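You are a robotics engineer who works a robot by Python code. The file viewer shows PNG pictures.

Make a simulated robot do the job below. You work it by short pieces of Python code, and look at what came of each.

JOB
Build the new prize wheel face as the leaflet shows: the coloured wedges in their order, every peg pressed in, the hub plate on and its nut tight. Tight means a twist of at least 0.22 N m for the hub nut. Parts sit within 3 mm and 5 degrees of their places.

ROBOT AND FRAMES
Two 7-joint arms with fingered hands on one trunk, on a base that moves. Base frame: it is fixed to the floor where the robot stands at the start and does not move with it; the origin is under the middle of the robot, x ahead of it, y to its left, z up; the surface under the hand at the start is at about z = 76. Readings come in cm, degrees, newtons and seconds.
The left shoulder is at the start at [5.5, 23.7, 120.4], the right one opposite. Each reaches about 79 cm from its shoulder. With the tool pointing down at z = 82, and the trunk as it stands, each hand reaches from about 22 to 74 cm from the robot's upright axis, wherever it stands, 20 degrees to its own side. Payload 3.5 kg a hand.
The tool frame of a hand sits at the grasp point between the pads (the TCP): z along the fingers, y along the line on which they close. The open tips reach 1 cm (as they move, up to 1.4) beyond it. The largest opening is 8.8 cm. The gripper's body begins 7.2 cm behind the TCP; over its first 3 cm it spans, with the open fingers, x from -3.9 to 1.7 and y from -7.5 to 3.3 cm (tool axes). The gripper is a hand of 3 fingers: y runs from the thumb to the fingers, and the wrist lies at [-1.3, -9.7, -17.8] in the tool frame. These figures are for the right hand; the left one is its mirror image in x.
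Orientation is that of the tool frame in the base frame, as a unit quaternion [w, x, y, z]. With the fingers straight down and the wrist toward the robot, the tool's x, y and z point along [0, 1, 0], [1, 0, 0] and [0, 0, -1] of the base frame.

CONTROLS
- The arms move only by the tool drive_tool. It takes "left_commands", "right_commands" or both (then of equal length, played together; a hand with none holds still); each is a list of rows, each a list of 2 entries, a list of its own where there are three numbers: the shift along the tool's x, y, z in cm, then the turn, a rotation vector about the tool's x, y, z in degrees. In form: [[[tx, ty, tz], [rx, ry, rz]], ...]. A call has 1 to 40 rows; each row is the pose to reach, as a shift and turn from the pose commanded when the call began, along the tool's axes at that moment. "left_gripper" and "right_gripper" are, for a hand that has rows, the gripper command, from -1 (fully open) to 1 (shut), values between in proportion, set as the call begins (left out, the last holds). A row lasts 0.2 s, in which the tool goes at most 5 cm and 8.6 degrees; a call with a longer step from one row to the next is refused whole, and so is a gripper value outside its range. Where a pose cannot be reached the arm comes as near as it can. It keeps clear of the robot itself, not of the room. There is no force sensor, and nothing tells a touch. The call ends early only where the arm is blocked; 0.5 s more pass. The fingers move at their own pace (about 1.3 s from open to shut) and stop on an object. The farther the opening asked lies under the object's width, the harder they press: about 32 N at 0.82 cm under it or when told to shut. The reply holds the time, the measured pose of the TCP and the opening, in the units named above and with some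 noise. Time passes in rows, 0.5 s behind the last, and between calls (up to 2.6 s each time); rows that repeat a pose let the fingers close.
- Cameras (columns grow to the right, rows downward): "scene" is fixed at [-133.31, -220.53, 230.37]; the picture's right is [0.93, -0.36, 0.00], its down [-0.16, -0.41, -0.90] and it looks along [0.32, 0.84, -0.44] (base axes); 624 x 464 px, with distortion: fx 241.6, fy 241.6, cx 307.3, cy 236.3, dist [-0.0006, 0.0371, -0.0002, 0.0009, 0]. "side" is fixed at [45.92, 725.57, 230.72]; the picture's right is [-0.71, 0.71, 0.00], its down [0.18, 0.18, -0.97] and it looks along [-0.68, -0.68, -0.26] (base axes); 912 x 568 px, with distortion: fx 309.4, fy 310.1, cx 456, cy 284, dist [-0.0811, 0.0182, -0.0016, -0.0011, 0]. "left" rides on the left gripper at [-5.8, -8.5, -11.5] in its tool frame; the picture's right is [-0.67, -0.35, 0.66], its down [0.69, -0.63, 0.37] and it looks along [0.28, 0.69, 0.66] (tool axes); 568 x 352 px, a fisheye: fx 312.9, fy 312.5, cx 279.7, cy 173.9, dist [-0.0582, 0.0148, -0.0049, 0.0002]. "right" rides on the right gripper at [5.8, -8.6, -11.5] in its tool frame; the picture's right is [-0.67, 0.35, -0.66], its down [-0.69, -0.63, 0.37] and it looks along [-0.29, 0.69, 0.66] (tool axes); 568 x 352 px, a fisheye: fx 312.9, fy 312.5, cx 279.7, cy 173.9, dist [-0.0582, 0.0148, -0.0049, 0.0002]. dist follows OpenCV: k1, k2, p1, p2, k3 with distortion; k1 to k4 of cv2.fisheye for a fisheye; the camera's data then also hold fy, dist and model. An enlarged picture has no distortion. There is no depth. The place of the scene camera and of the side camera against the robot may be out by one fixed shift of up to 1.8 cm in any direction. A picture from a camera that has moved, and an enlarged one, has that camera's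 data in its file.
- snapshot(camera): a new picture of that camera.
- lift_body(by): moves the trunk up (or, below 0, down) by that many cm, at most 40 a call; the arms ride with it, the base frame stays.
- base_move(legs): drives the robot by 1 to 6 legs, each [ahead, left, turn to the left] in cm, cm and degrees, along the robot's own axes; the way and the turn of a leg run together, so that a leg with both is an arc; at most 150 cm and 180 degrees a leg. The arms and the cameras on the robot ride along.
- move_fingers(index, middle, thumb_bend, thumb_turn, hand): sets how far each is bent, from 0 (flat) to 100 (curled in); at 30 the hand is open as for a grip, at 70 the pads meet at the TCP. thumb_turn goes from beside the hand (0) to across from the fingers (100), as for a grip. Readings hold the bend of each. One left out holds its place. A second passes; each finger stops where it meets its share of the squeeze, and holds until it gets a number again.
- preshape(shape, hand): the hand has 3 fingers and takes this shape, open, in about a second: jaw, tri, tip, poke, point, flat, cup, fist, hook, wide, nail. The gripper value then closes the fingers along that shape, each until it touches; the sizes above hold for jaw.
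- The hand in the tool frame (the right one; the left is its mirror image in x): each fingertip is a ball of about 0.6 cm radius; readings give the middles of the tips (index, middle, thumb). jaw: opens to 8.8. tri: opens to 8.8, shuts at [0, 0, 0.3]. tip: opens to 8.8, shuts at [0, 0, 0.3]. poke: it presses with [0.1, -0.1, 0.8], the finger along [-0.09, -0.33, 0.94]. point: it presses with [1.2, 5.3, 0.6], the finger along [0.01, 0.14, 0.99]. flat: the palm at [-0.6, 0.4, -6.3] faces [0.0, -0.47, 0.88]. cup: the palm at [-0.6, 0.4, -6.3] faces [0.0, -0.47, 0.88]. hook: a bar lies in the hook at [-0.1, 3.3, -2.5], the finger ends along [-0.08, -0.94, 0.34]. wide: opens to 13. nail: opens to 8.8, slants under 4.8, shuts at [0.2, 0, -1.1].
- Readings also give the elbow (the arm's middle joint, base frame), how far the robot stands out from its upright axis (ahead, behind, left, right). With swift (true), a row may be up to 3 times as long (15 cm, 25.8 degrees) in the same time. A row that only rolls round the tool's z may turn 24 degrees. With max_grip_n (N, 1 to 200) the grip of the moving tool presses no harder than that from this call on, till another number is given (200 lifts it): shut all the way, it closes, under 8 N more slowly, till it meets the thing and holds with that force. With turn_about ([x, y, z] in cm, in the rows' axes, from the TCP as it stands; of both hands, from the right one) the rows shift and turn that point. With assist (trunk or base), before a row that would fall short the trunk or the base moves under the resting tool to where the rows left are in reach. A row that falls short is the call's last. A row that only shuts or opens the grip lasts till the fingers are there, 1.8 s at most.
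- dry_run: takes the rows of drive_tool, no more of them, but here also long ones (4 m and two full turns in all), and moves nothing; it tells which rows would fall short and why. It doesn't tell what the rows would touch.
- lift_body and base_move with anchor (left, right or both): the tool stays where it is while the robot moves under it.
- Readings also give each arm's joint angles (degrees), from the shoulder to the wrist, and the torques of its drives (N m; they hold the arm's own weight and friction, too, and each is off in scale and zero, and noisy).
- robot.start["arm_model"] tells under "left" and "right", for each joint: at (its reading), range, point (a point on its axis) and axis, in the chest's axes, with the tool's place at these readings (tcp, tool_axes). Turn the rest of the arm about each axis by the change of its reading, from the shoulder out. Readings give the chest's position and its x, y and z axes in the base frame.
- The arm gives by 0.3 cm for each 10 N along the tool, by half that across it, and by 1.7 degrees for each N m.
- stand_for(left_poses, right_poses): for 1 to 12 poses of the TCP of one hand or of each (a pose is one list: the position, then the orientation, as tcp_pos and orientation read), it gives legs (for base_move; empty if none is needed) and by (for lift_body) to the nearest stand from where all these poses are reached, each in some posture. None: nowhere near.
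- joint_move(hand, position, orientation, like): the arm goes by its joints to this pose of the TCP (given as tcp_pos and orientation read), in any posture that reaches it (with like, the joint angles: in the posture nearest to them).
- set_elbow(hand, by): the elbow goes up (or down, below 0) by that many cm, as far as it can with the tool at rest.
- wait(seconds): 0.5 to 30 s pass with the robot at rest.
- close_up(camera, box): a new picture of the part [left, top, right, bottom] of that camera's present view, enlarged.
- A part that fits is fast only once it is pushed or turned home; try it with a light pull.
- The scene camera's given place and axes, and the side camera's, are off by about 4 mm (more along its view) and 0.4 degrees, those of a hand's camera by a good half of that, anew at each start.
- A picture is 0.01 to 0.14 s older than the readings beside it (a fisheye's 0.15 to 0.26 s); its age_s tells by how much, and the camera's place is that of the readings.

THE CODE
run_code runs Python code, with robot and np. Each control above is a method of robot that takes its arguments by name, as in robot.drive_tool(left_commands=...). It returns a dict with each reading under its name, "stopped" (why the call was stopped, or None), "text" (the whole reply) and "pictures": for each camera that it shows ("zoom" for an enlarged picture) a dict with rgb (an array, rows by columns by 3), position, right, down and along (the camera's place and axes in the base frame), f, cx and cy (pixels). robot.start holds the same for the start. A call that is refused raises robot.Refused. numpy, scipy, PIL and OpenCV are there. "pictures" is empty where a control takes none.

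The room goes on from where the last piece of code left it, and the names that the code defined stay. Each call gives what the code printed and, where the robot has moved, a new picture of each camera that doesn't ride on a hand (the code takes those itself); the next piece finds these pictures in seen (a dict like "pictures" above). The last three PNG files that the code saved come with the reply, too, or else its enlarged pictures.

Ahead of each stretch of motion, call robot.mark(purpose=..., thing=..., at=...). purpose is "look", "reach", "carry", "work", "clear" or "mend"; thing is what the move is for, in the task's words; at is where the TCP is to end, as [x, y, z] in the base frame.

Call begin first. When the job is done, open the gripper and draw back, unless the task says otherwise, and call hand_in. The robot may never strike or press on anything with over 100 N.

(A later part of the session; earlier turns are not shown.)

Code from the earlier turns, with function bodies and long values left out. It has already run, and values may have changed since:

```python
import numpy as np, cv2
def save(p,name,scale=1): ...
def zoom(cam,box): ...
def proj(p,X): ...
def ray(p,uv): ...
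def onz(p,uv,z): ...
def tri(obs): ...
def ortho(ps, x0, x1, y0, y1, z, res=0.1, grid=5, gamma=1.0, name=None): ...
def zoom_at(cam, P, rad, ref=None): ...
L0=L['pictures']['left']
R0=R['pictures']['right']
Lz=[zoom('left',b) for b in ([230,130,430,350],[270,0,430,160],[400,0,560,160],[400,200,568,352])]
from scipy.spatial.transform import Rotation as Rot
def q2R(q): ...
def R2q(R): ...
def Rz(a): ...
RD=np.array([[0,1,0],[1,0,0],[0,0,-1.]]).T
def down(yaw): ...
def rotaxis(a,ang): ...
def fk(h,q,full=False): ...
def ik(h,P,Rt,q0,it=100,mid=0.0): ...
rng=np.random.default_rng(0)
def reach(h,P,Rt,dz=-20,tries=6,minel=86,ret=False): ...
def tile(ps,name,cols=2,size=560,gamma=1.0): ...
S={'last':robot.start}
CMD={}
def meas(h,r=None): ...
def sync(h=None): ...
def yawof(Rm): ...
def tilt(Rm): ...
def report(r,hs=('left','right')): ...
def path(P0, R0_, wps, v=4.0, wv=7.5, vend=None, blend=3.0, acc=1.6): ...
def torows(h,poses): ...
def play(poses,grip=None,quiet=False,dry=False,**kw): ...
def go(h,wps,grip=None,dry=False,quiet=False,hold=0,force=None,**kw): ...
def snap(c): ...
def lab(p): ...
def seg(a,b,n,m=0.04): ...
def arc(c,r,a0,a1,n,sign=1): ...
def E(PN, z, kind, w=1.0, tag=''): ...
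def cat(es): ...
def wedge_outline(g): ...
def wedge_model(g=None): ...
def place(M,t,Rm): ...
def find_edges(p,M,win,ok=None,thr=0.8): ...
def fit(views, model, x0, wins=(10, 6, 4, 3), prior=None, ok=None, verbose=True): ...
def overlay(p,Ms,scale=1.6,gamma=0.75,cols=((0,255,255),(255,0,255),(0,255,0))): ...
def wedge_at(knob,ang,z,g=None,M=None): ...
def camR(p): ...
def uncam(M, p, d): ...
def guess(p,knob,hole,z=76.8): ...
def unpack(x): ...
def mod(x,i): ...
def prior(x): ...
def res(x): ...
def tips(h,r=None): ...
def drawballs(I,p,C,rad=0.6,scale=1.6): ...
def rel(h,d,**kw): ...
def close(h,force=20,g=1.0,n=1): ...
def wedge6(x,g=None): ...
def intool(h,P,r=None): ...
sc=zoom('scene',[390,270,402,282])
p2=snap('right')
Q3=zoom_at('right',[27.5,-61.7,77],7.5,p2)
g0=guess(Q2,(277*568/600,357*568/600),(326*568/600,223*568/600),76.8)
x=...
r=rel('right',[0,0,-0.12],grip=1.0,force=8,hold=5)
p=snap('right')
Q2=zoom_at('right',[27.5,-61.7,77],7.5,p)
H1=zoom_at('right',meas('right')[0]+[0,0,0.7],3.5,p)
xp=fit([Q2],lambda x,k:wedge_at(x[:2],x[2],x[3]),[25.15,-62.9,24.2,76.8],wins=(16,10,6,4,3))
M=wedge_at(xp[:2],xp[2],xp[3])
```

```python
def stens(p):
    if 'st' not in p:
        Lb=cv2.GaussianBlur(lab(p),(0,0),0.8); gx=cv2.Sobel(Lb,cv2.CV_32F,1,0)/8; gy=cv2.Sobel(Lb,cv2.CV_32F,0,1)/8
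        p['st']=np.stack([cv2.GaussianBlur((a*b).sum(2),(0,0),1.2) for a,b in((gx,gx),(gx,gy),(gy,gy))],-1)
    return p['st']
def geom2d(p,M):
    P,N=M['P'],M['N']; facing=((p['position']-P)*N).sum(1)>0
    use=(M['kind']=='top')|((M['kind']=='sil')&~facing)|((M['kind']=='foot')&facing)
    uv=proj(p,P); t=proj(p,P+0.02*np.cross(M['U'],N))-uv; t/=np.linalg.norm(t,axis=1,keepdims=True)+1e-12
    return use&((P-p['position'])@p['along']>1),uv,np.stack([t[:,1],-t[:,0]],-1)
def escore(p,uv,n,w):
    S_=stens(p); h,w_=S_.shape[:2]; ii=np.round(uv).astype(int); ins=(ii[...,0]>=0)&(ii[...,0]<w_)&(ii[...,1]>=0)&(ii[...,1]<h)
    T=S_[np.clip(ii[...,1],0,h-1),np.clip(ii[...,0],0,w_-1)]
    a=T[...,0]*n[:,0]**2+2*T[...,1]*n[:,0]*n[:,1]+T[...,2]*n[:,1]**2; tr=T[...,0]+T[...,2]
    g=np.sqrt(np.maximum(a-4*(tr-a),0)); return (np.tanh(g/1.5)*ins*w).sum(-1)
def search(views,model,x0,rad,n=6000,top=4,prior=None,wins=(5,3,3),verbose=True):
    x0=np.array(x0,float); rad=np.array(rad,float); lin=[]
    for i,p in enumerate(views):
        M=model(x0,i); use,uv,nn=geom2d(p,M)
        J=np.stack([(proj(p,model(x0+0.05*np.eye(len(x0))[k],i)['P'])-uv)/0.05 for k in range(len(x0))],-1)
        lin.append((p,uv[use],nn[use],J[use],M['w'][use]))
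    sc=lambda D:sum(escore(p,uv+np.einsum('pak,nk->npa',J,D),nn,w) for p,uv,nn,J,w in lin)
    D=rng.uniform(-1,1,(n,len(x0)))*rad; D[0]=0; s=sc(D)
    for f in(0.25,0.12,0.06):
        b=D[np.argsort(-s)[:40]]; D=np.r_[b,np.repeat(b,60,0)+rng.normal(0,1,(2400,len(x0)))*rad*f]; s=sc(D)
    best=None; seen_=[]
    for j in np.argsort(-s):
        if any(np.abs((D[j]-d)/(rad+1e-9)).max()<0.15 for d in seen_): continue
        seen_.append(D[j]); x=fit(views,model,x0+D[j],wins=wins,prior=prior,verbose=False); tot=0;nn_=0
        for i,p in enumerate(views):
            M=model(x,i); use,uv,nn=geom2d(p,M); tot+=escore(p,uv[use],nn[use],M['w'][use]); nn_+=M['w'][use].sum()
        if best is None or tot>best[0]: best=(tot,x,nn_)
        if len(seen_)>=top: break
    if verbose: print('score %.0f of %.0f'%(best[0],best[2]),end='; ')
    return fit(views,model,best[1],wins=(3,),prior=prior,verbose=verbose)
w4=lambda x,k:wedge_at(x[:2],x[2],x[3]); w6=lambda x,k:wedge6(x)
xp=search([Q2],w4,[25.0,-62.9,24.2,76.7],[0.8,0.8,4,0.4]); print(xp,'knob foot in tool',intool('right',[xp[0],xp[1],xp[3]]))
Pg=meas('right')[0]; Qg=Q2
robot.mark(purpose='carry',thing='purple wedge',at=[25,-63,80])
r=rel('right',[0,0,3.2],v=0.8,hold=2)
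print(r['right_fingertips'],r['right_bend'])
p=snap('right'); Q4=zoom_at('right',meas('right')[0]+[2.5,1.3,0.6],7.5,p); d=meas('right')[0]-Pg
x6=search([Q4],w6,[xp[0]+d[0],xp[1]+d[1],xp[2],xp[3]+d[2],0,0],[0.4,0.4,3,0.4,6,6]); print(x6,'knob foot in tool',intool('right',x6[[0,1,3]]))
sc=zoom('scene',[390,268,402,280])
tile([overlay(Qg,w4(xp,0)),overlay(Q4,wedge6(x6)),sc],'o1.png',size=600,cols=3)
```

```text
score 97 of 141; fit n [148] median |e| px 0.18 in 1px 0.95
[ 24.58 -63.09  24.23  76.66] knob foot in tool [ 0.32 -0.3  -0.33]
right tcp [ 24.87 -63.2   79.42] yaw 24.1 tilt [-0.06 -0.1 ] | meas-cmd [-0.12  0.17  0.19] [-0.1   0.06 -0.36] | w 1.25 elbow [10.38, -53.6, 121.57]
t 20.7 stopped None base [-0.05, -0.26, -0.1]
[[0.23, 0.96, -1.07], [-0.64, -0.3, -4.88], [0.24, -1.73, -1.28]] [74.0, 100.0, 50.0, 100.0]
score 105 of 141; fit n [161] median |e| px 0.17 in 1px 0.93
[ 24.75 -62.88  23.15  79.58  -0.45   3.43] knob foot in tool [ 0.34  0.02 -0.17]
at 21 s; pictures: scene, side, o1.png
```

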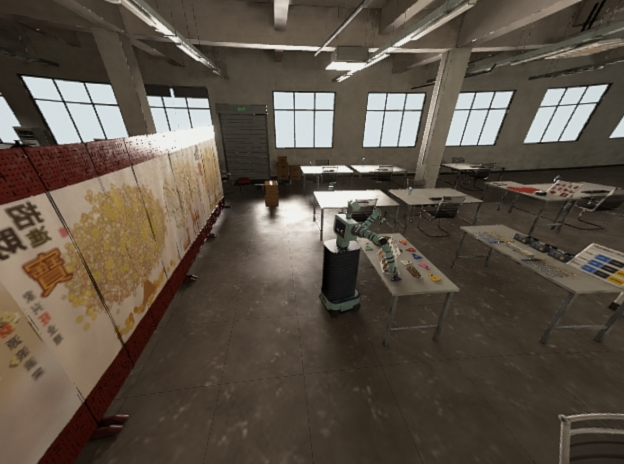

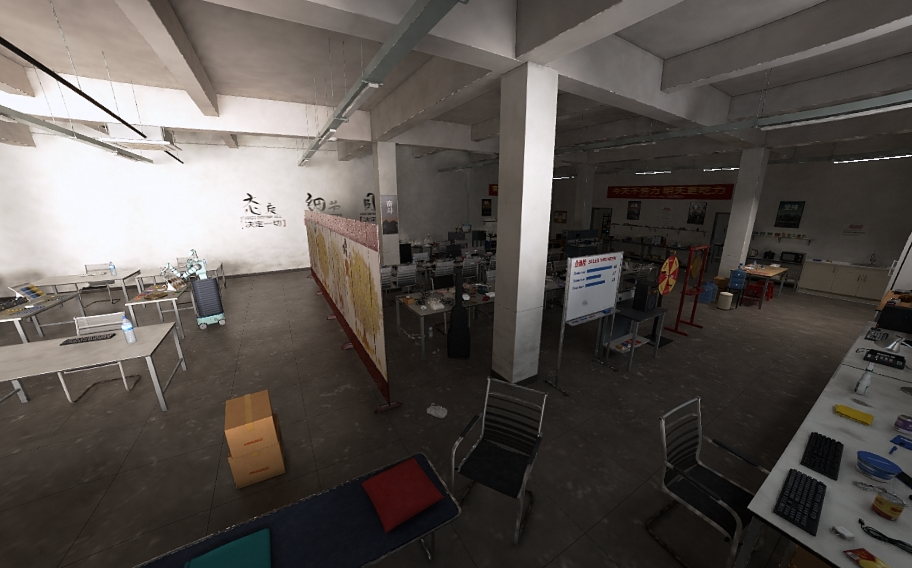

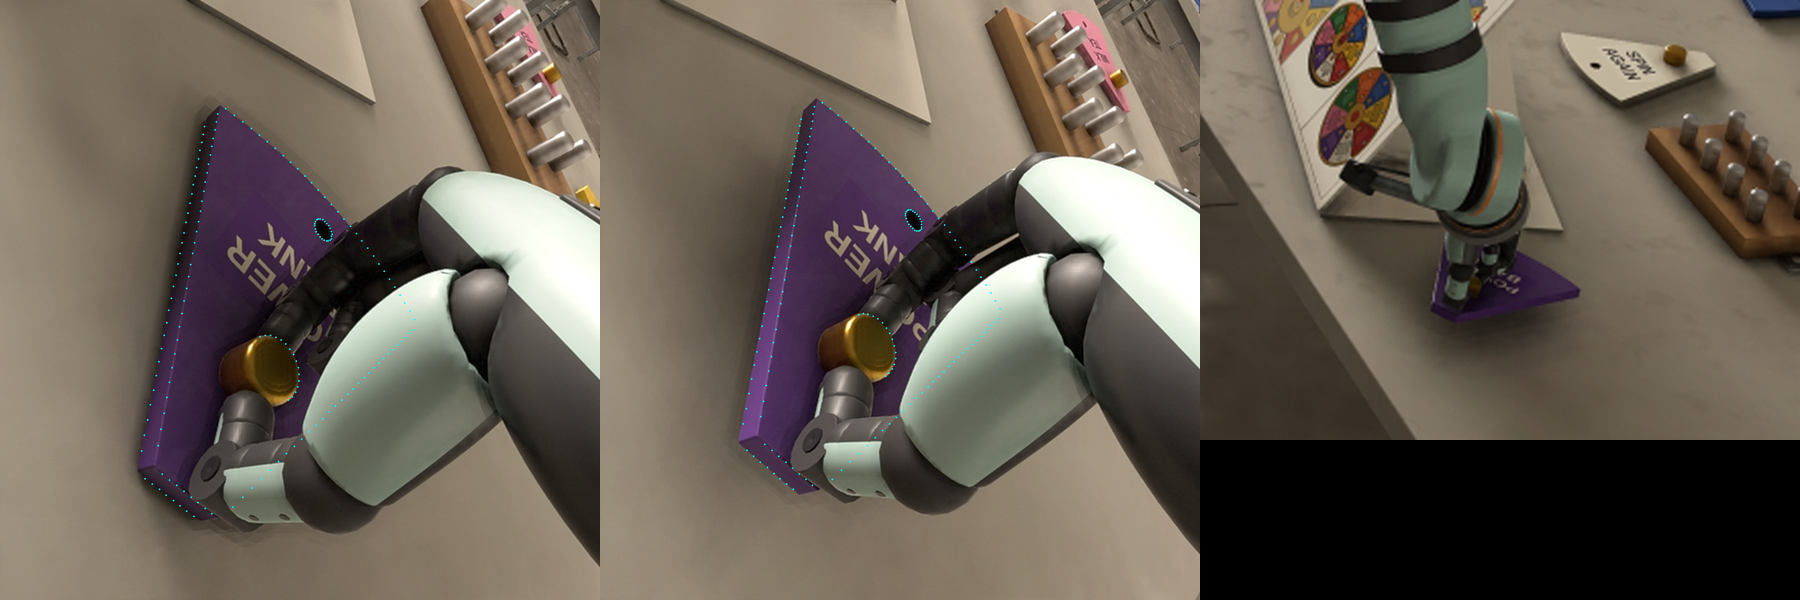

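```python
def orth(A):
    u,s,vt=np.linalg.svd(A); return u@vt
MOUNT={}
for h,p_ in(('left',L0),('right',R0)):
    MOUNT[h]=(np.array([5.8,-8.6,-11.5])*[1 if h=='right' else -1,1,1],orth(RD.T@camR(p_)))
    print(MOUNT[h][1].T)
def camtool(h,p):
    # the tool's pose as it follows from the camera's data
    Rm=orth(camR(p))@MOUNT[h][1].T; return np.asarray(p['position'])-Rm@MOUNT[h][0],Rm
def R6(x): return Rot.from_rotvec(np.radians([x[4],x[5],0])).as_matrix()@Rz(x[2])
def inhand(h,p,x):
    T,Rm=camtool(h,p); return (np.array([x[0],x[1],x[3]])-T)@Rm, Rm.T@R6(x)
def showin(ih):
    k,Rw=ih; print('knob foot',k,'axis in tool',Rw[:,0].round(3),'droop %.1f roll %.1f'%(np.degrees(np.arcsin(Rw[2,0])),np.degrees(np.arcsin(Rw[2,1]))))
showin(inhand('right',Qg,np.r_[xp,0,0])); ih0=inhand('right',Q4,x6); showin(ih0)
def from_inhand(h,p,ih):
    T,Rm=camtool(h,p); k=T+Rm@ih[0]; Rw=Rm@ih[1]; n=Rw[:,2]; ax=np.cross([0,0,1],n); s=np.linalg.norm(ax); rv=ax/max(s,1e-9)*np.arcsin(min(s,1))
    Ry=Rot.from_rotvec(rv).as_matrix().T@Rw
    return np.array([k[0],k[1],np.degrees(np.arctan2(Ry[1,0],Ry[0,0])),k[2],np.degrees(rv[0]),np.degrees(rv[1])])
def held(h,ih,rad=(0.3,0.3,3,0.3,4,4),p=None):
    p=p or snap(h); x0=from_inhand(h,p,ih); c=np.array([x0[0],x0[1],x0[3]])+R6(x0)@[3,0,0]
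    q=zoom_at(h,c,7.5,p); x=search([q],w6,x0,rad); o=inhand(h,q,x); showin(o); return o,x,q
robot.mark(purpose='reach',thing='orange wedge',at=[96.5,1.5,77])
r=robot.set_elbow(hand='left',by=18); S['last']=r; report(r); print(r['left_joint angles'],r['right_fingertips'])
ih,x6,q=held('right',ih0)
overlay(q,wedge6(x6),1.2).save('o1.png')
```

```text
[[-0.67 -0.35  0.66]
 [ 0.69 -0.63  0.36]
 [ 0.29  0.69  0.66]]
[[-0.67  0.35 -0.65]
 [-0.69 -0.63  0.36]
 [-0.28  0.69  0.66]]
knob foot [ 0.44 -0.36 -0.33] axis in tool [0. 1. 0.] droop 0.2 roll -0.1
knob foot [ 0.47 -0.17 -0.2 ] axis in tool [-0.02  1.    0.06] droop 3.4 roll -1.0
left tcp [ 54.58   2.45 109.19] yaw 0.2 tilt [-0.08  0.24] | meas-cmd [-0.09 -0.05 -0.06] [0.08 0.08 0.16] | w 8.75 elbow [34.91, 30.56, 122.36]
right tcp [ 24.84 -63.19  79.38] yaw 24.1 tilt [-0.06 -0.1 ] | meas-cmd [-0.15  0.18  0.15] [-0.1   0.06 -0.36] | w 1.19 elbow [10.46, -53.23, 121.4]
t 22.4 stopped None base [-0.05, -0.26, -0.1]
[89.7, 37.0, -61.9, 94.9, 91.1, -109.5, 108.2] [[0.23, 0.96, -1.07], [-0.64, -0.3, -4.88], [0.18, -1.6, -1.11]]
score 102 of 141; fit n [161] median |e| px 0.21 in 1px 0.96
knob foot [ 0.44 -0.12 -0.13] axis in tool [0.   1.   0.07] droop 3.8 roll -1.0
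at 22 s; pictures: scene, side, o1.png
```

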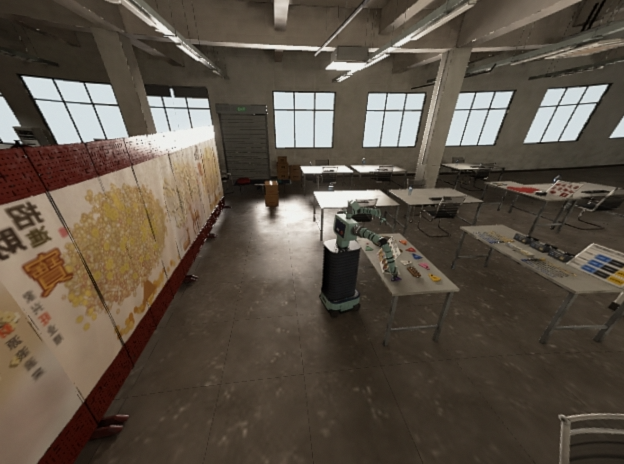

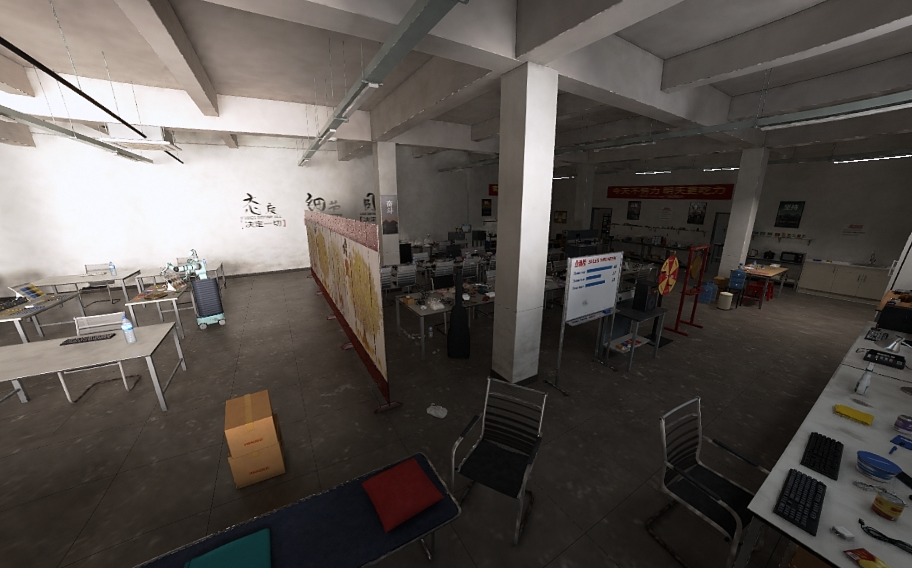

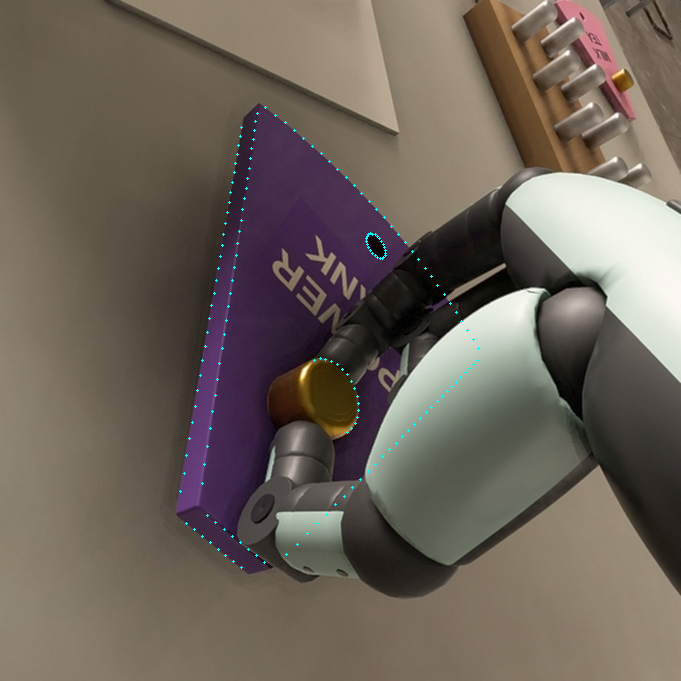

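```python
def rewarp(p,c,f,size=500):
    # view along the camera-frame direction c=(a,b), focal length f
    u,v=np.meshgrid(np.arange(size)-size/2,np.arange(size)-size/2)
    mx=(p['cx']+p['f']*(c[0]+u/f)).astype(np.float32); my=(p['cy']+p.get('fy',p['f'])*(c[1]+v/f)).astype(np.float32)
    return cv2.remap(p['rgb'],mx,my,cv2.INTER_CUBIC)
ims=[]
for p_ in(Qg,Q4,q):
    a=rewarp(p_,(0.0,0.17),1100); a=((a/255.)**0.7*255).astype(np.uint8)
    a[::50,:]=(a[::50,:]*0.6+[0,100,100]).astype(np.uint8); a[:,::50]=(a[:,::50]*0.6+[0,100,100]).astype(np.uint8); ims.append(a)
tile(ims,'o1.png',cols=3,size=600)
```

```text
at 22 s; pictures: o1.png
```

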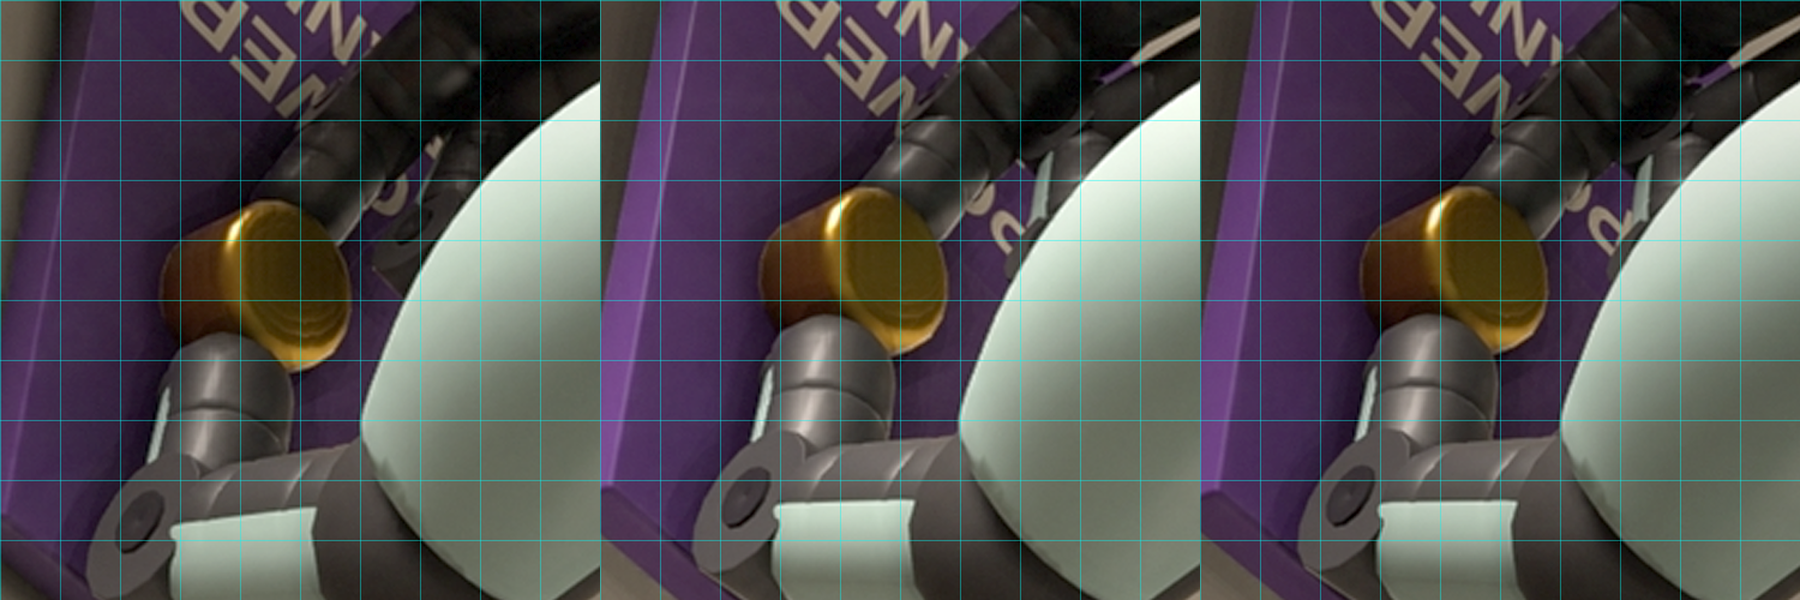

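```python
TH=-14.0
VA=np.array([np.cos(np.radians(TH)),np.sin(np.radians(TH))]); UA=np.array([-VA[1],VA[0]])
def vu(P): return np.array([np.dot(P[:2],VA),np.dot(P[:2],UA)])
def xy(v,u): return v*VA+u*UA
def base(): return np.array(S['last']['robot x, y, heading'],float)
def rf(P,b=None):
    b=base() if b is None else b; P=np.asarray(P,float); return np.r_[Rz(-b[2])[:2,:2]@(P[:2]-b[:2]),P[2:]]
def wf(P,b=None):
    b=base() if b is None else b; P=np.asarray(P,float); return np.r_[Rz(b[2])[:2,:2]@P[:2]+b[:2],P[2:]]
def wrap(a): return (a+180)%360-180
def leg_to(b,t):
    d=rf([t[0],t[1]],b); a=wrap(t[2]-b[2]); h=np.radians(a)/2
    k=h/np.sin(h) if abs(h)>1e-6 else 1.0
    d=k*(Rz(-a/2)[:2,:2]@d); return [round(float(d[0]),2),round(float(d[1]),2),round(float(a),2)]
def drive(stands,**kw):
    b=base(); legs=[]
    for v,u,hd in stands:
        t=np.r_[xy(v,u),hd]; legs.append(leg_to(b,t)); b=t
    print('legs',legs)
    r=robot.base_move(legs=legs,**kw); S['last']=r; sync(); b2=base(); print('at v,u',vu(b2),'heading',b2[2],'stopped',r['stopped'],'t',r['time_s']); return r
robot.mark(purpose='carry',thing='purple wedge',at=[45,-22,110])
pr_=path(*CMD['right'],[([24.5,-63.5,109],None),([45,-22,110],down(8))],v=3.5,acc=1.0,blend=4)
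pl_=path(*CMD['left'],[([50,16,109],down(-4))],v=1.2)
r=play({'right':pr_,'left':pl_})
ih,x6,q=held('right',ih)
# table corners from the hand cameras, for the drive
print([vu(onz(Lz[3],uv,76)[0]) for uv in [(300,560)]])
ortho([snap('left'),snap('right')],15,115,-60,60,76,res=0.12,name='o1.png')
```

```text
right tcp [ 42.84 -26.51 109.96] yaw 10.1 tilt [0.23 0.1 ] | meas-cmd [-2.16 -4.51 -0.04] [ 0.1  -0.24  2.14] | w 1.11 elbow [20.68, -47.59, 110.04]
left tcp [ 49.85  16.07 109.33] yaw -4.0 tilt [-0.16  0.01] | meas-cmd [-0.15  0.07  0.33] [0.01 0.16 0.03] | w 8.75 elbow [28.39, 43.46, 121.66]
t 30.1 stopped None base [-0.05, -0.26, -0.1]
score 105 of 141; fit n [152] median |e| px 0.30 in 1px 0.92
knob foot [ 0.53 -0.12  0.05] axis in tool [0.08 0.99 0.11] droop 6.2 roll 2.0
[array([20.14, 21.57])]
at 30 s; pictures: scene, side, o1.png
```

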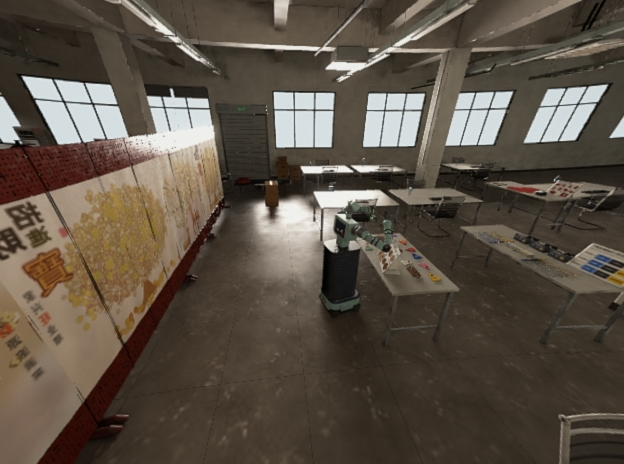

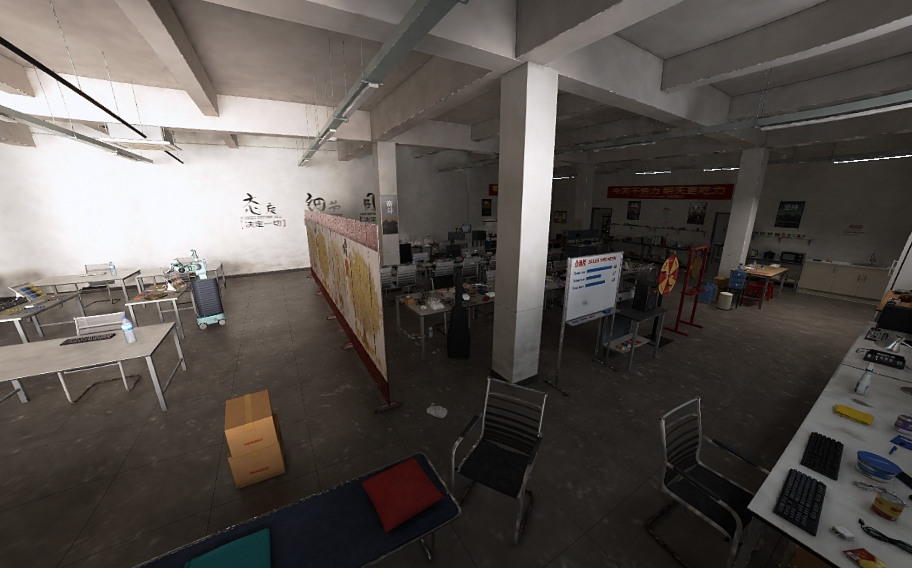

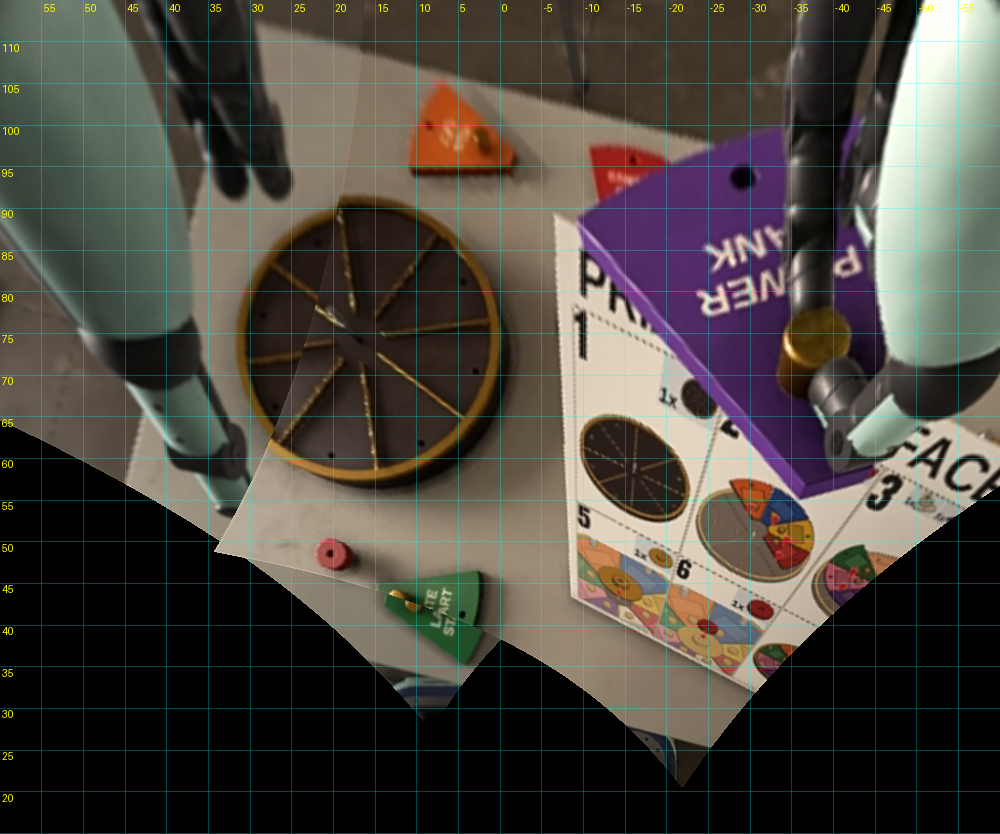

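```python
print(S['last']['text']); print(len(pr_))
def gripview(p_,c=(0.0,0.17)):
    a=rewarp(p_,c,1100); a=((a/255.)**0.7*255).astype(np.uint8)
    a[::50,:]=(a[::50,:]*0.6+[0,100,100]).astype(np.uint8); a[:,::50]=(a[:,::50]*0.6+[0,100,100]).astype(np.uint8); return a
tile([ims[2],gripview(q),overlay(q,wedge6(x6))],'o1.png',cols=3,size=600)
```

```text
time_s: 30.1
left_tcp_pos: [49.85, 16.07, 109.33]
left_orientation: [-0.001, 0.731, 0.682, -0.001]
left_grip_width: 8.75
left_shape: jaw
left_bend: [30.0, 30.0, 30.0, 97.0]
left_fingertips: [[-0.47, 4.95, 0.17], [0.91, 5.06, 0.31], [0.01, -5.03, 0.1]]
left_joint angles: [77.4, 63.2, -52.7, 117.8, 94.8, -103.4, 97.8]
left_joint torques: [11.98, 4.92, 5.34, -0.99, -0.28, -0.08, -0.13]
left_elbow: [28.39, 43.46, 121.66]
right_tcp_pos: [42.84, -26.51, 109.96]
right_orientation: [0.001, 0.642, 0.767, 0.002]
right_grip_width: 1.11
right_shape: nail
right_bend: [74.0, 100.0, 50.0, 100.0]
right_fingertips: [[0.4, 0.81, -1.1], [-0.64, -0.3, -4.88], [0.11, -1.6, -1.13]]
right_joint angles: [39.8, 60.1, -2.7, 130.6, -162.7, 128.5, 173.6]
right_joint torques: [9.71, 6.95, 4.11, 0.6, -0.33, -0.43, -0.13]
right_elbow: [20.68, -47.59, 110.04]
right hand out of reach, approached as far as the arm can: row 23 (row 23: joint 5, 7 at its end (1 is at the shoulder); short by 2.4 cm and 1.0 degrees)
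left joints allow a turn about the tool's z of: [120.0, -100.0]
right joints allow a turn about the tool's z of: [0.0, -360.0]
trunk travel left (down, up): [-27.3, 18.1]
robot x, y, heading: [-0.05, -0.26, -0.1]
stands out: [56.4, 23.0, 50.3, 55.7]
chest position: [-0.09, -0.03, 119.65]
chest axes: [[0.9957, 0.0001, -0.0925], [-0.0001, 1.0, 0.0004], [0.0925, -0.0004, 0.9957]]
25
at 30 s; pictures: o1.png
```

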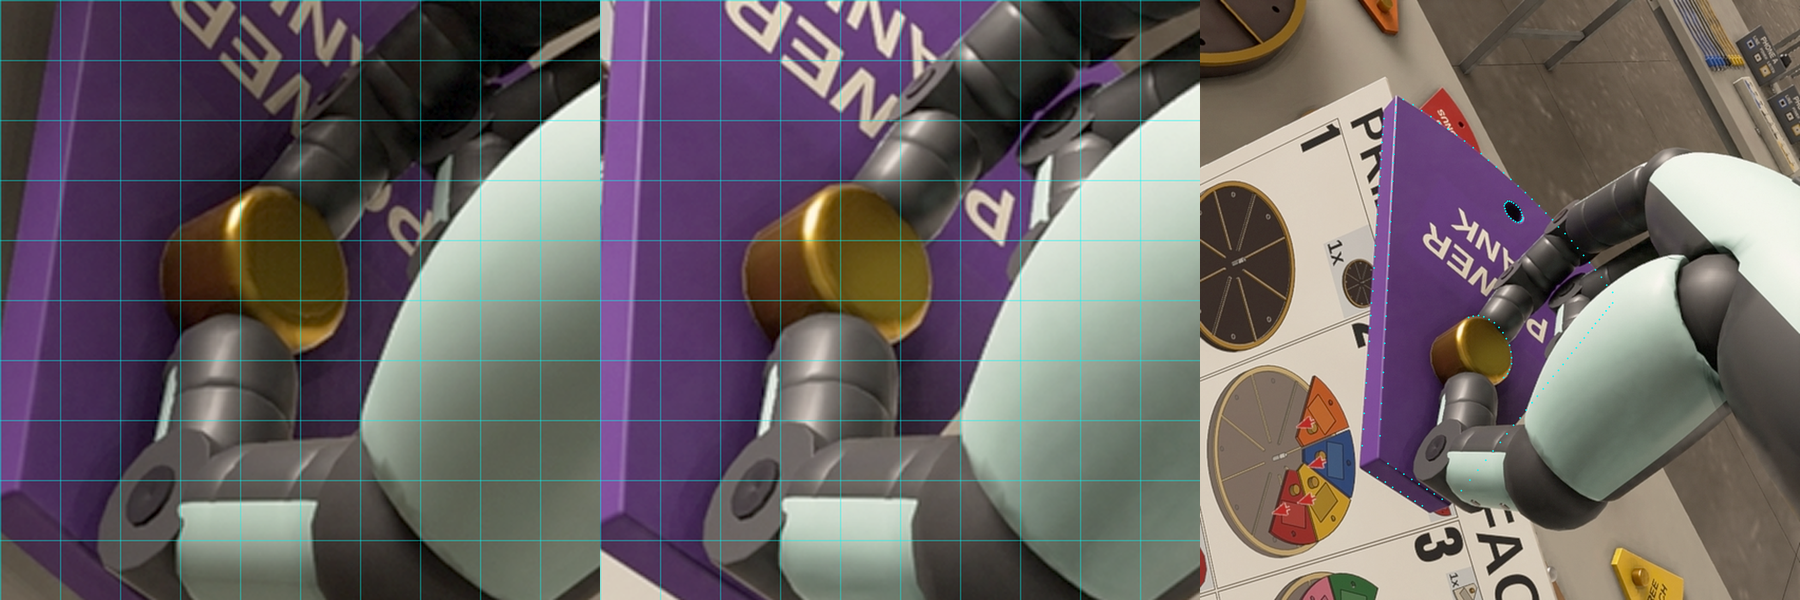

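```python
sync('right')
print(robot.dry_run(right_commands=[[[0,0,0],[0,0,0]]])['text'], tips('right'))
P0,R0_=CMD['right']
for d in([14,0,0],[14,5,0],[8,0,-30],[0,0,-33],[14,-3,-33],[14,5,-33],[10,10,-33]):
    print(d,end=' '); go('right',[(P0+[d[0],d[1],0],None),(P0+d+[0,0,1e-3],None)],dry=True,v=3)
def track(h,poses,q0,st=None):
    st=st or S['last']; C=np.array(st['chest position'])+[0.3,-0.25,-0.4]; Rc=np.array(st['chest axes']).T; q=np.array(q0,float); out=[]
    for P,Rm in poses:
        q,e=ik(h,Rc.T@(P-C),Rc.T@Rm,q,it=30); out.append((q.round(0),round(e,2),(Rc@fk(h,q,True)[2][3]+C).round(0)))
    return out
for o in track('right',path(P0,R0_,[(P0+[14,0,0],None),(P0+[14,0,-33],None)],v=5),S['last']['right_joint angles']): print(o)
```

```text
every row is in reach
right fingertips at the last pose, as now bent (base frame): [[43.4, -25.9, 111.1], [42.6, -27.1, 114.9], [41.1, -26.6, 111.1]] [[ 43.56 -25.98 111.06]
 [ 42.64 -27.2  114.84]
 [ 41.24 -26.69 111.08]]
[14, 0, 0] 6 rows: every row is in reach
right fingertips at the last pose, as now bent (base frame): [[57.4, -25.9, 111.0], [56.6, -27.1, 114.8], [55.1, -26.6, 111.0]]
[14, 5, 0] 6 rows: right hand would fall short: row 2, 3, 4, 5, 6 (row 2: joint 5, 7 at its end (1 is at the shoulder); short by 1.0 cm and 1.0 degrees; another posture of the arm reaches the last pose; with assist the robot looks for a place from which the rows are in reach)
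right fingertips at the last pose, as now bent (base frame): [[57.4, -20.9, 111.0], [56.6, -22.1, 114.8], [55.1, -21.6, 111.0]]
[8, 0, -30] 14 rows: right hand would fall short: row 6, 7, 8, 9, 10, 11, 12, 13, 14 (row 6: joint 5, 7 at its end (1 is at the shoulder); short by 3.0 cm and 1.0 degrees; another posture of the arm reaches the last pose; with assist the robot looks for a place from which the rows are in reach)
right fingertips at the last pose, as now bent (base frame): [[51.2, -25.9, 81.1], [50.4, -27.2, 84.9], [48.9, -26.7, 81.1]]
[0, 0, -33] 12 rows: right hand would fall short: row 2, 3, 4, 5, 6, 7, 8, 9, 10, 11, 12 (row 2: joint 5, 7 at its end (1 is at the shoulder); short by 3.0 cm and 1.0 degrees; another posture of the arm reaches the last pose; with assist the robot looks for a place from which the rows are in reach)
right fingertips at the last pose, as now bent (base frame): [[43.2, -25.9, 78.1], [42.4, -27.2, 81.9], [40.9, -26.7, 78.1]]
[14, -3, -33] 17 rows: every row is in reach
right fingertips at the last pose, as now bent (base frame): [[57.2, -28.9, 78.0], [56.4, -30.2, 81.8], [54.9, -29.7, 78.0]]
[14, 5, -33] 17 rows: right hand would fall short: row 2, 3, 4, 5, 6, 7, 8, 9, 10, 11, 12, 13, 14, 15, 16, 17 (row 2: joint 5, 7 at its end (1 is at the shoulder); short by 2.0 cm and 1.0 degrees; another posture of the arm reaches the last pose; with assist the robot looks for a place from which the rows are in reach)
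right fingertips at the last pose, as now bent (base frame): [[57.2, -20.9, 78.0], [56.4, -22.2, 81.8], [54.9, -21.7, 78.0]]
[10, 10, -33] 17 rows: right hand would fall short: row 1, 2, 3, 4, 5, 6, 7, 8, 9, 10, 11, 12, 13, 14, 15, 16, 17 (row 1: joint 5, 7 at its end (1 is at the shoulder); short by 1.0 cm and 0.0 degrees; another posture of the arm reaches the last pose; with assist the robot looks for a place from which the rows are in reach)
right fingertips at the last pose, as now bent (base frame): [[53.2, -15.9, 78.0], [52.4, -17.2, 81.8], [50.9, -16.7, 78.0]]
(array([  42.,   58.,   -4.,  125., -162.,  127.,  170.]), 0.66, array([ 22., -47., 109.]))
(array([  46.,   57.,   -8.,  118., -162.,  123.,  170.]), 0.47, array([ 23., -46., 110.]))
(array([  52.,   55.,  -14.,  108., -162.,  117.,  170.]), 0.06, array([ 26., -45., 111.]))
(array([  55.,   52.,  -17.,  100., -162.,  111.,  169.]), 0.0, array([ 27., -43., 111.]))
(array([  50.,   50.,  -17.,   98., -162.,  105.,  169.]), 0.44, array([ 26., -43., 108.]))
(array([  45.,   47.,  -17.,   97., -162.,   99.,  169.]), 0.87, array([ 25., -43., 106.]))
(array([  40.,   44.,  -17.,   95., -162.,   92.,  169.]), 1.16, array([ 23., -42., 103.]))
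(array([  36.,   41.,  -18.,   91., -162.,   84.,  169.]), 1.31, array([ 22., -41., 101.]))
(array([  33.,   38.,  -18.,   87., -162.,   77.,  169.]), 1.31, array([ 21., -40.,  99.]))
(array([  31.,   35.,  -19.,   82., -162.,   70.,  169.]), 1.21, array([ 20., -39.,  98.]))
(array([  30.,   33.,  -19.,   78., -162.,   66.,  169.]), 1.08, array([ 20., -38.,  97.]))
(array([  30.,   31.,  -20.,   75., -162.,   63.,  169.]), 0.98, array([ 20., -37.,  97.]))
at 30 s; pictures: scene, side
```

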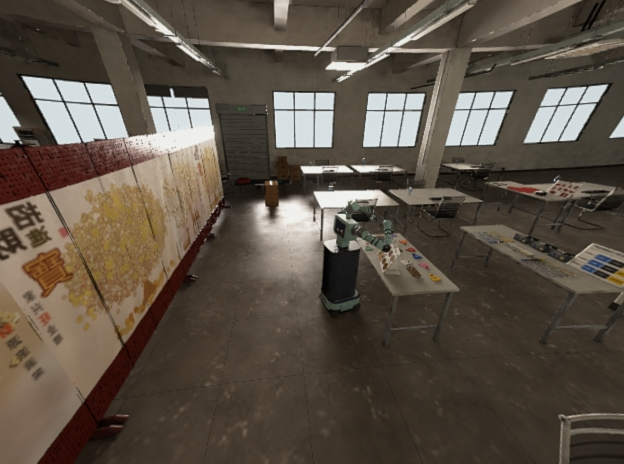

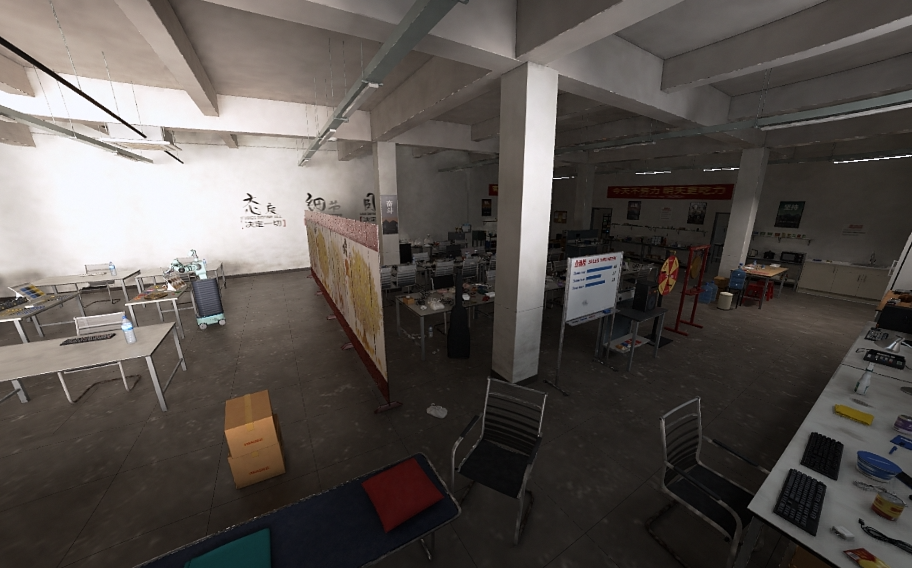

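```python
robot.mark(purpose='mend',thing='purple wedge',at=[57,-29,110])
g1=gripview(q)
r=play({'right':[CMD['right']]*2},max_grip_n=16); print(r['right_fingertips'],r['right_bend'])
ih,x6,q=held('right',ih)
tile([g1,gripview(q)],'o1.png',cols=2,size=600)
```

```text
right tcp [ 42.84 -26.52 109.96] yaw 10.1 tilt [0.23 0.1 ] | meas-cmd [ 0.   -0.01  0.  ] [0. 0. 0.] | w 0.73 elbow [20.68, -47.59, 110.04]
t 30.9 stopped None base [-0.05, -0.26, -0.1]
[[0.28, 0.78, -0.88], [-0.64, -0.3, -4.88], [0.1, -1.51, -1.1]] [74.0, 100.0, 50.0, 100.0]
score 116 of 141; fit n [169] median |e| px 0.27 in 1px 0.95
knob foot [ 0.67 -0.16  0.05] axis in tool [0.24 0.97 0.1 ] droop 6.0 roll -1.2
at 31 s; pictures: scene, side, o1.png
```

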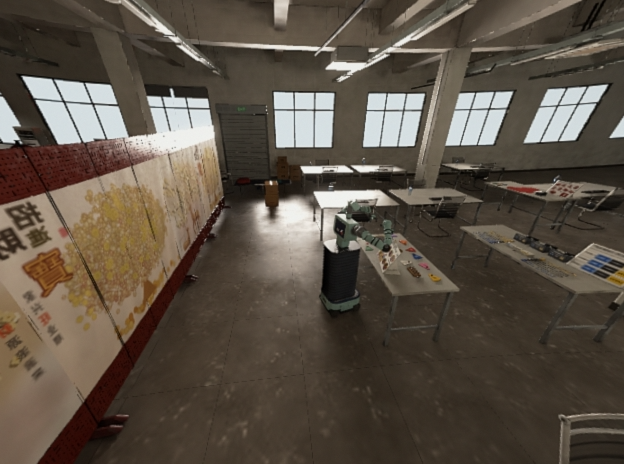

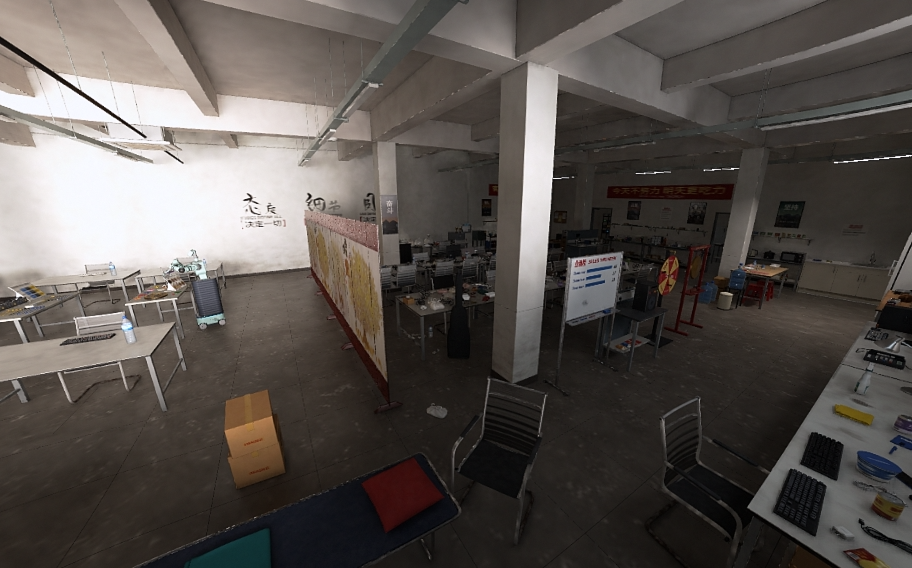

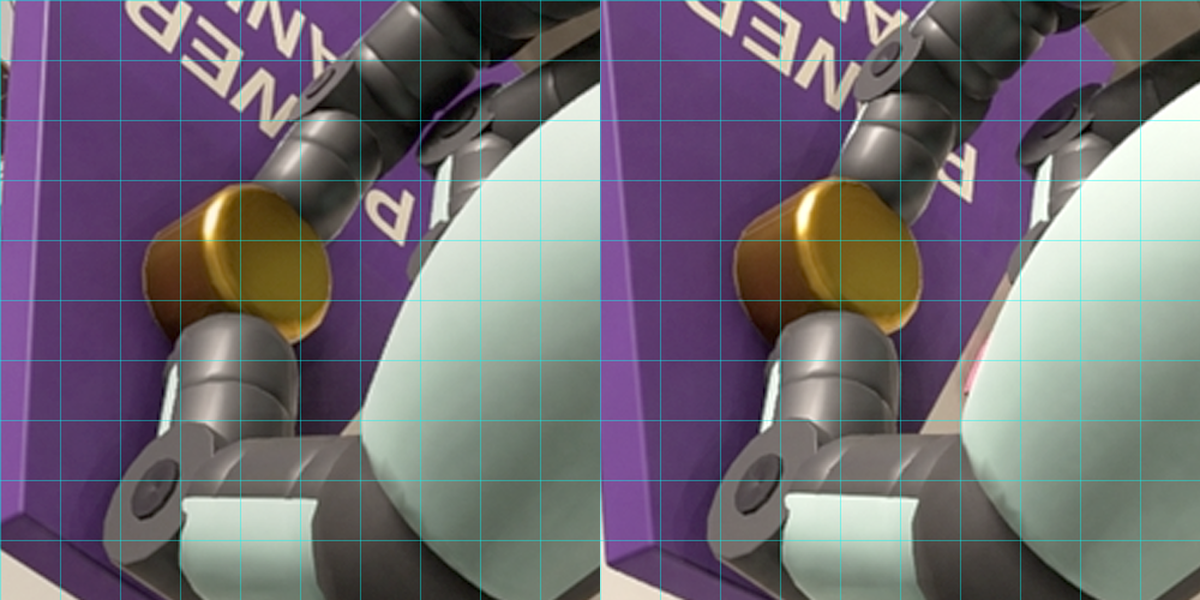

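```python
g1=gripview(q)
ps=path(*CMD['right'],[([57,-28,109.5],down(14))],v=2.0,acc=0.5,vend=0.3)
r=play({'right':ps},dry=True)
if 'every row' in r['text']:
    r=play({'right':ps}); print(r['right_fingertips'],r['right_bend'],r['right_joint angles'])
    p=snap('right'); q=zoom_at('right',meas('right')[0]+[3,0,0],7.5,p)
    tile([g1,gripview(q),p],'o1.png',cols=3,size=600)
```

```text
11 rows: every row is in reach
right fingertips at the last pose, as now bent (base frame): [[57.5, -27.4, 110.4], [56.8, -28.6, 114.4], [55.3, -28.1, 110.6]]
right tcp [ 56.79 -28.07 109.36] yaw 14.1 tilt [-0.64 -0.08] | meas-cmd [-0.21 -0.07 -0.14] [-0.08  0.64  0.13] | w 0.69 elbow [26.96, -43.0, 110.95]
t 33.5 stopped None base [-0.05, -0.26, -0.1]
[[0.28, 0.78, -0.88], [-0.64, -0.3, -4.88], [0.1, -1.51, -1.1]] [74.0, 100.0, 50.0, 100.0] [54.7, 50.8, -12.7, 96.2, -161.8, 113.9, 159.3]
at 33 s; pictures: scene, side, o1.png
```

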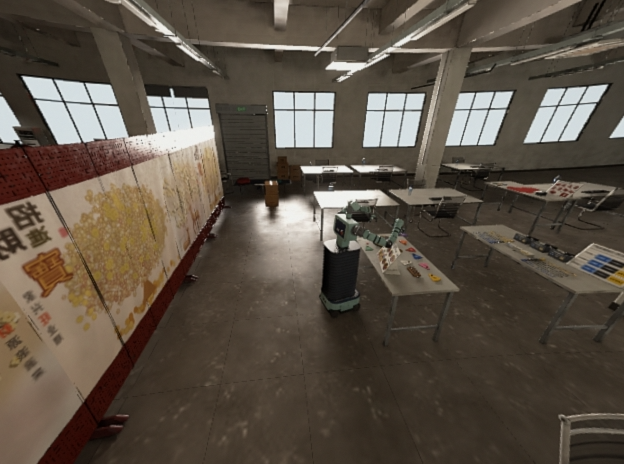

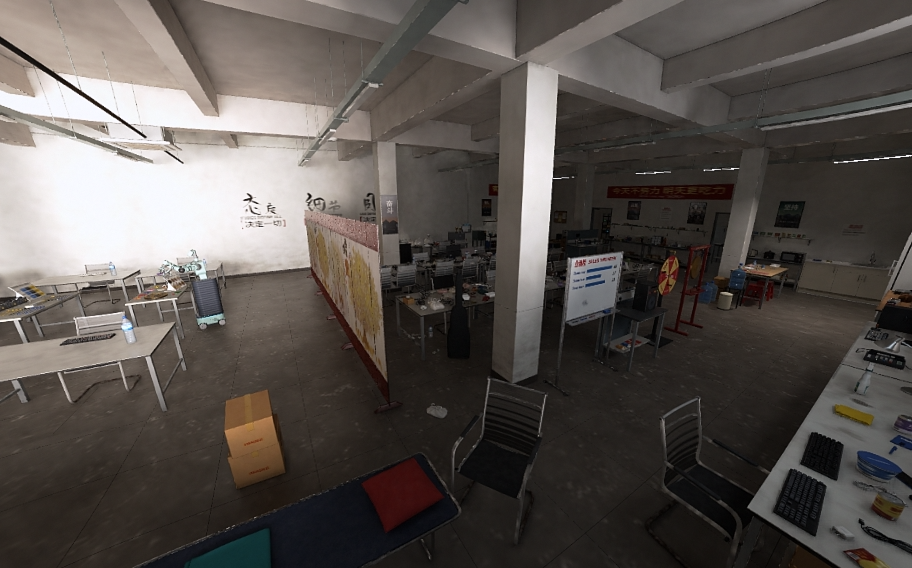

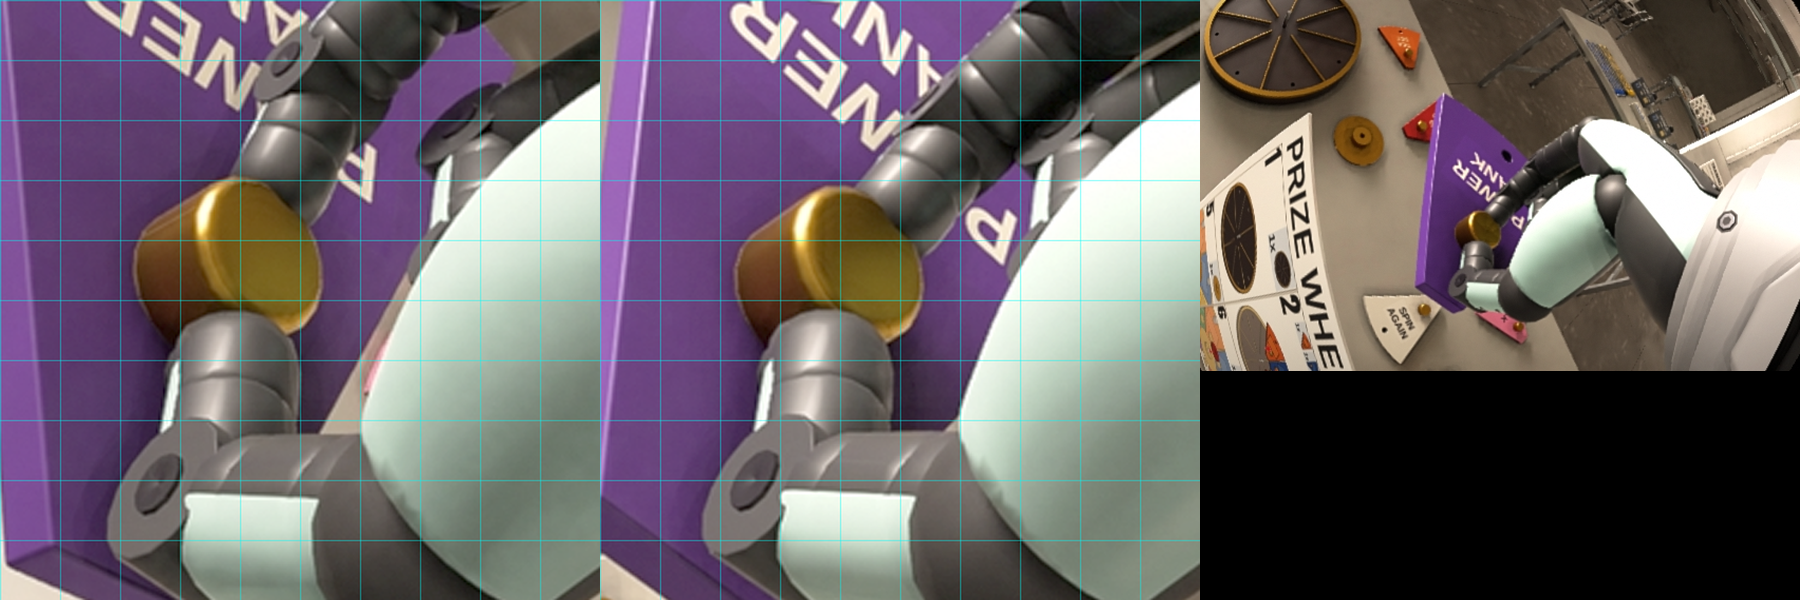

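```python
ih,x6,q=held('right',ih,rad=(0.4,0.4,14,0.3,5,5)); g1=gripview(q)
robot.mark(purpose='carry',thing='purple wedge',at=[62,20,109.5])
r=drive([(-1,57,-14)])
report(r)
ih,x6,q=held('right',ih,rad=(0.4,0.4,14,0.3,5,5))
tile([g1,gripview(q),snap('right')],'o1.png',cols=3,size=600)
```

```text
score 106 of 141; fit n [149] median |e| px 0.29 in 1px 0.95
knob foot [ 0.53 -0.12  0.19] axis in tool [0.01 0.99 0.12] droop 6.6 roll 3.3
legs [[5.94, 57.11, -13.9]]
at v,u [-0.86 58.77] heading -13.9 stopped None t 37.3
left tcp [ 65.57  60.49 109.1 ] yaw -18.1 tilt [-0.28 -0.2 ] | meas-cmd [0. 0. 0.] [0. 0. 0.] | w 8.75 elbow [51.4, 92.57, 121.78]
right tcp [ 61.3   16.13 109.42] yaw -0.2 tilt [-0.57 -0.08] | meas-cmd [0. 0. 0.] [0. 0. 0.] | w 0.7 elbow [28.7, 9.08, 110.84]
t 37.3 stopped None base [13.38, 57.23, -13.9]
score 106 of 141; fit n [150] median |e| px 0.25 in 1px 0.95
knob foot [ 0.54 -0.14  0.18] axis in tool [0.07 0.99 0.11] droop 6.4 roll 3.0
at 37 s; pictures: scene, side, o1.png
```

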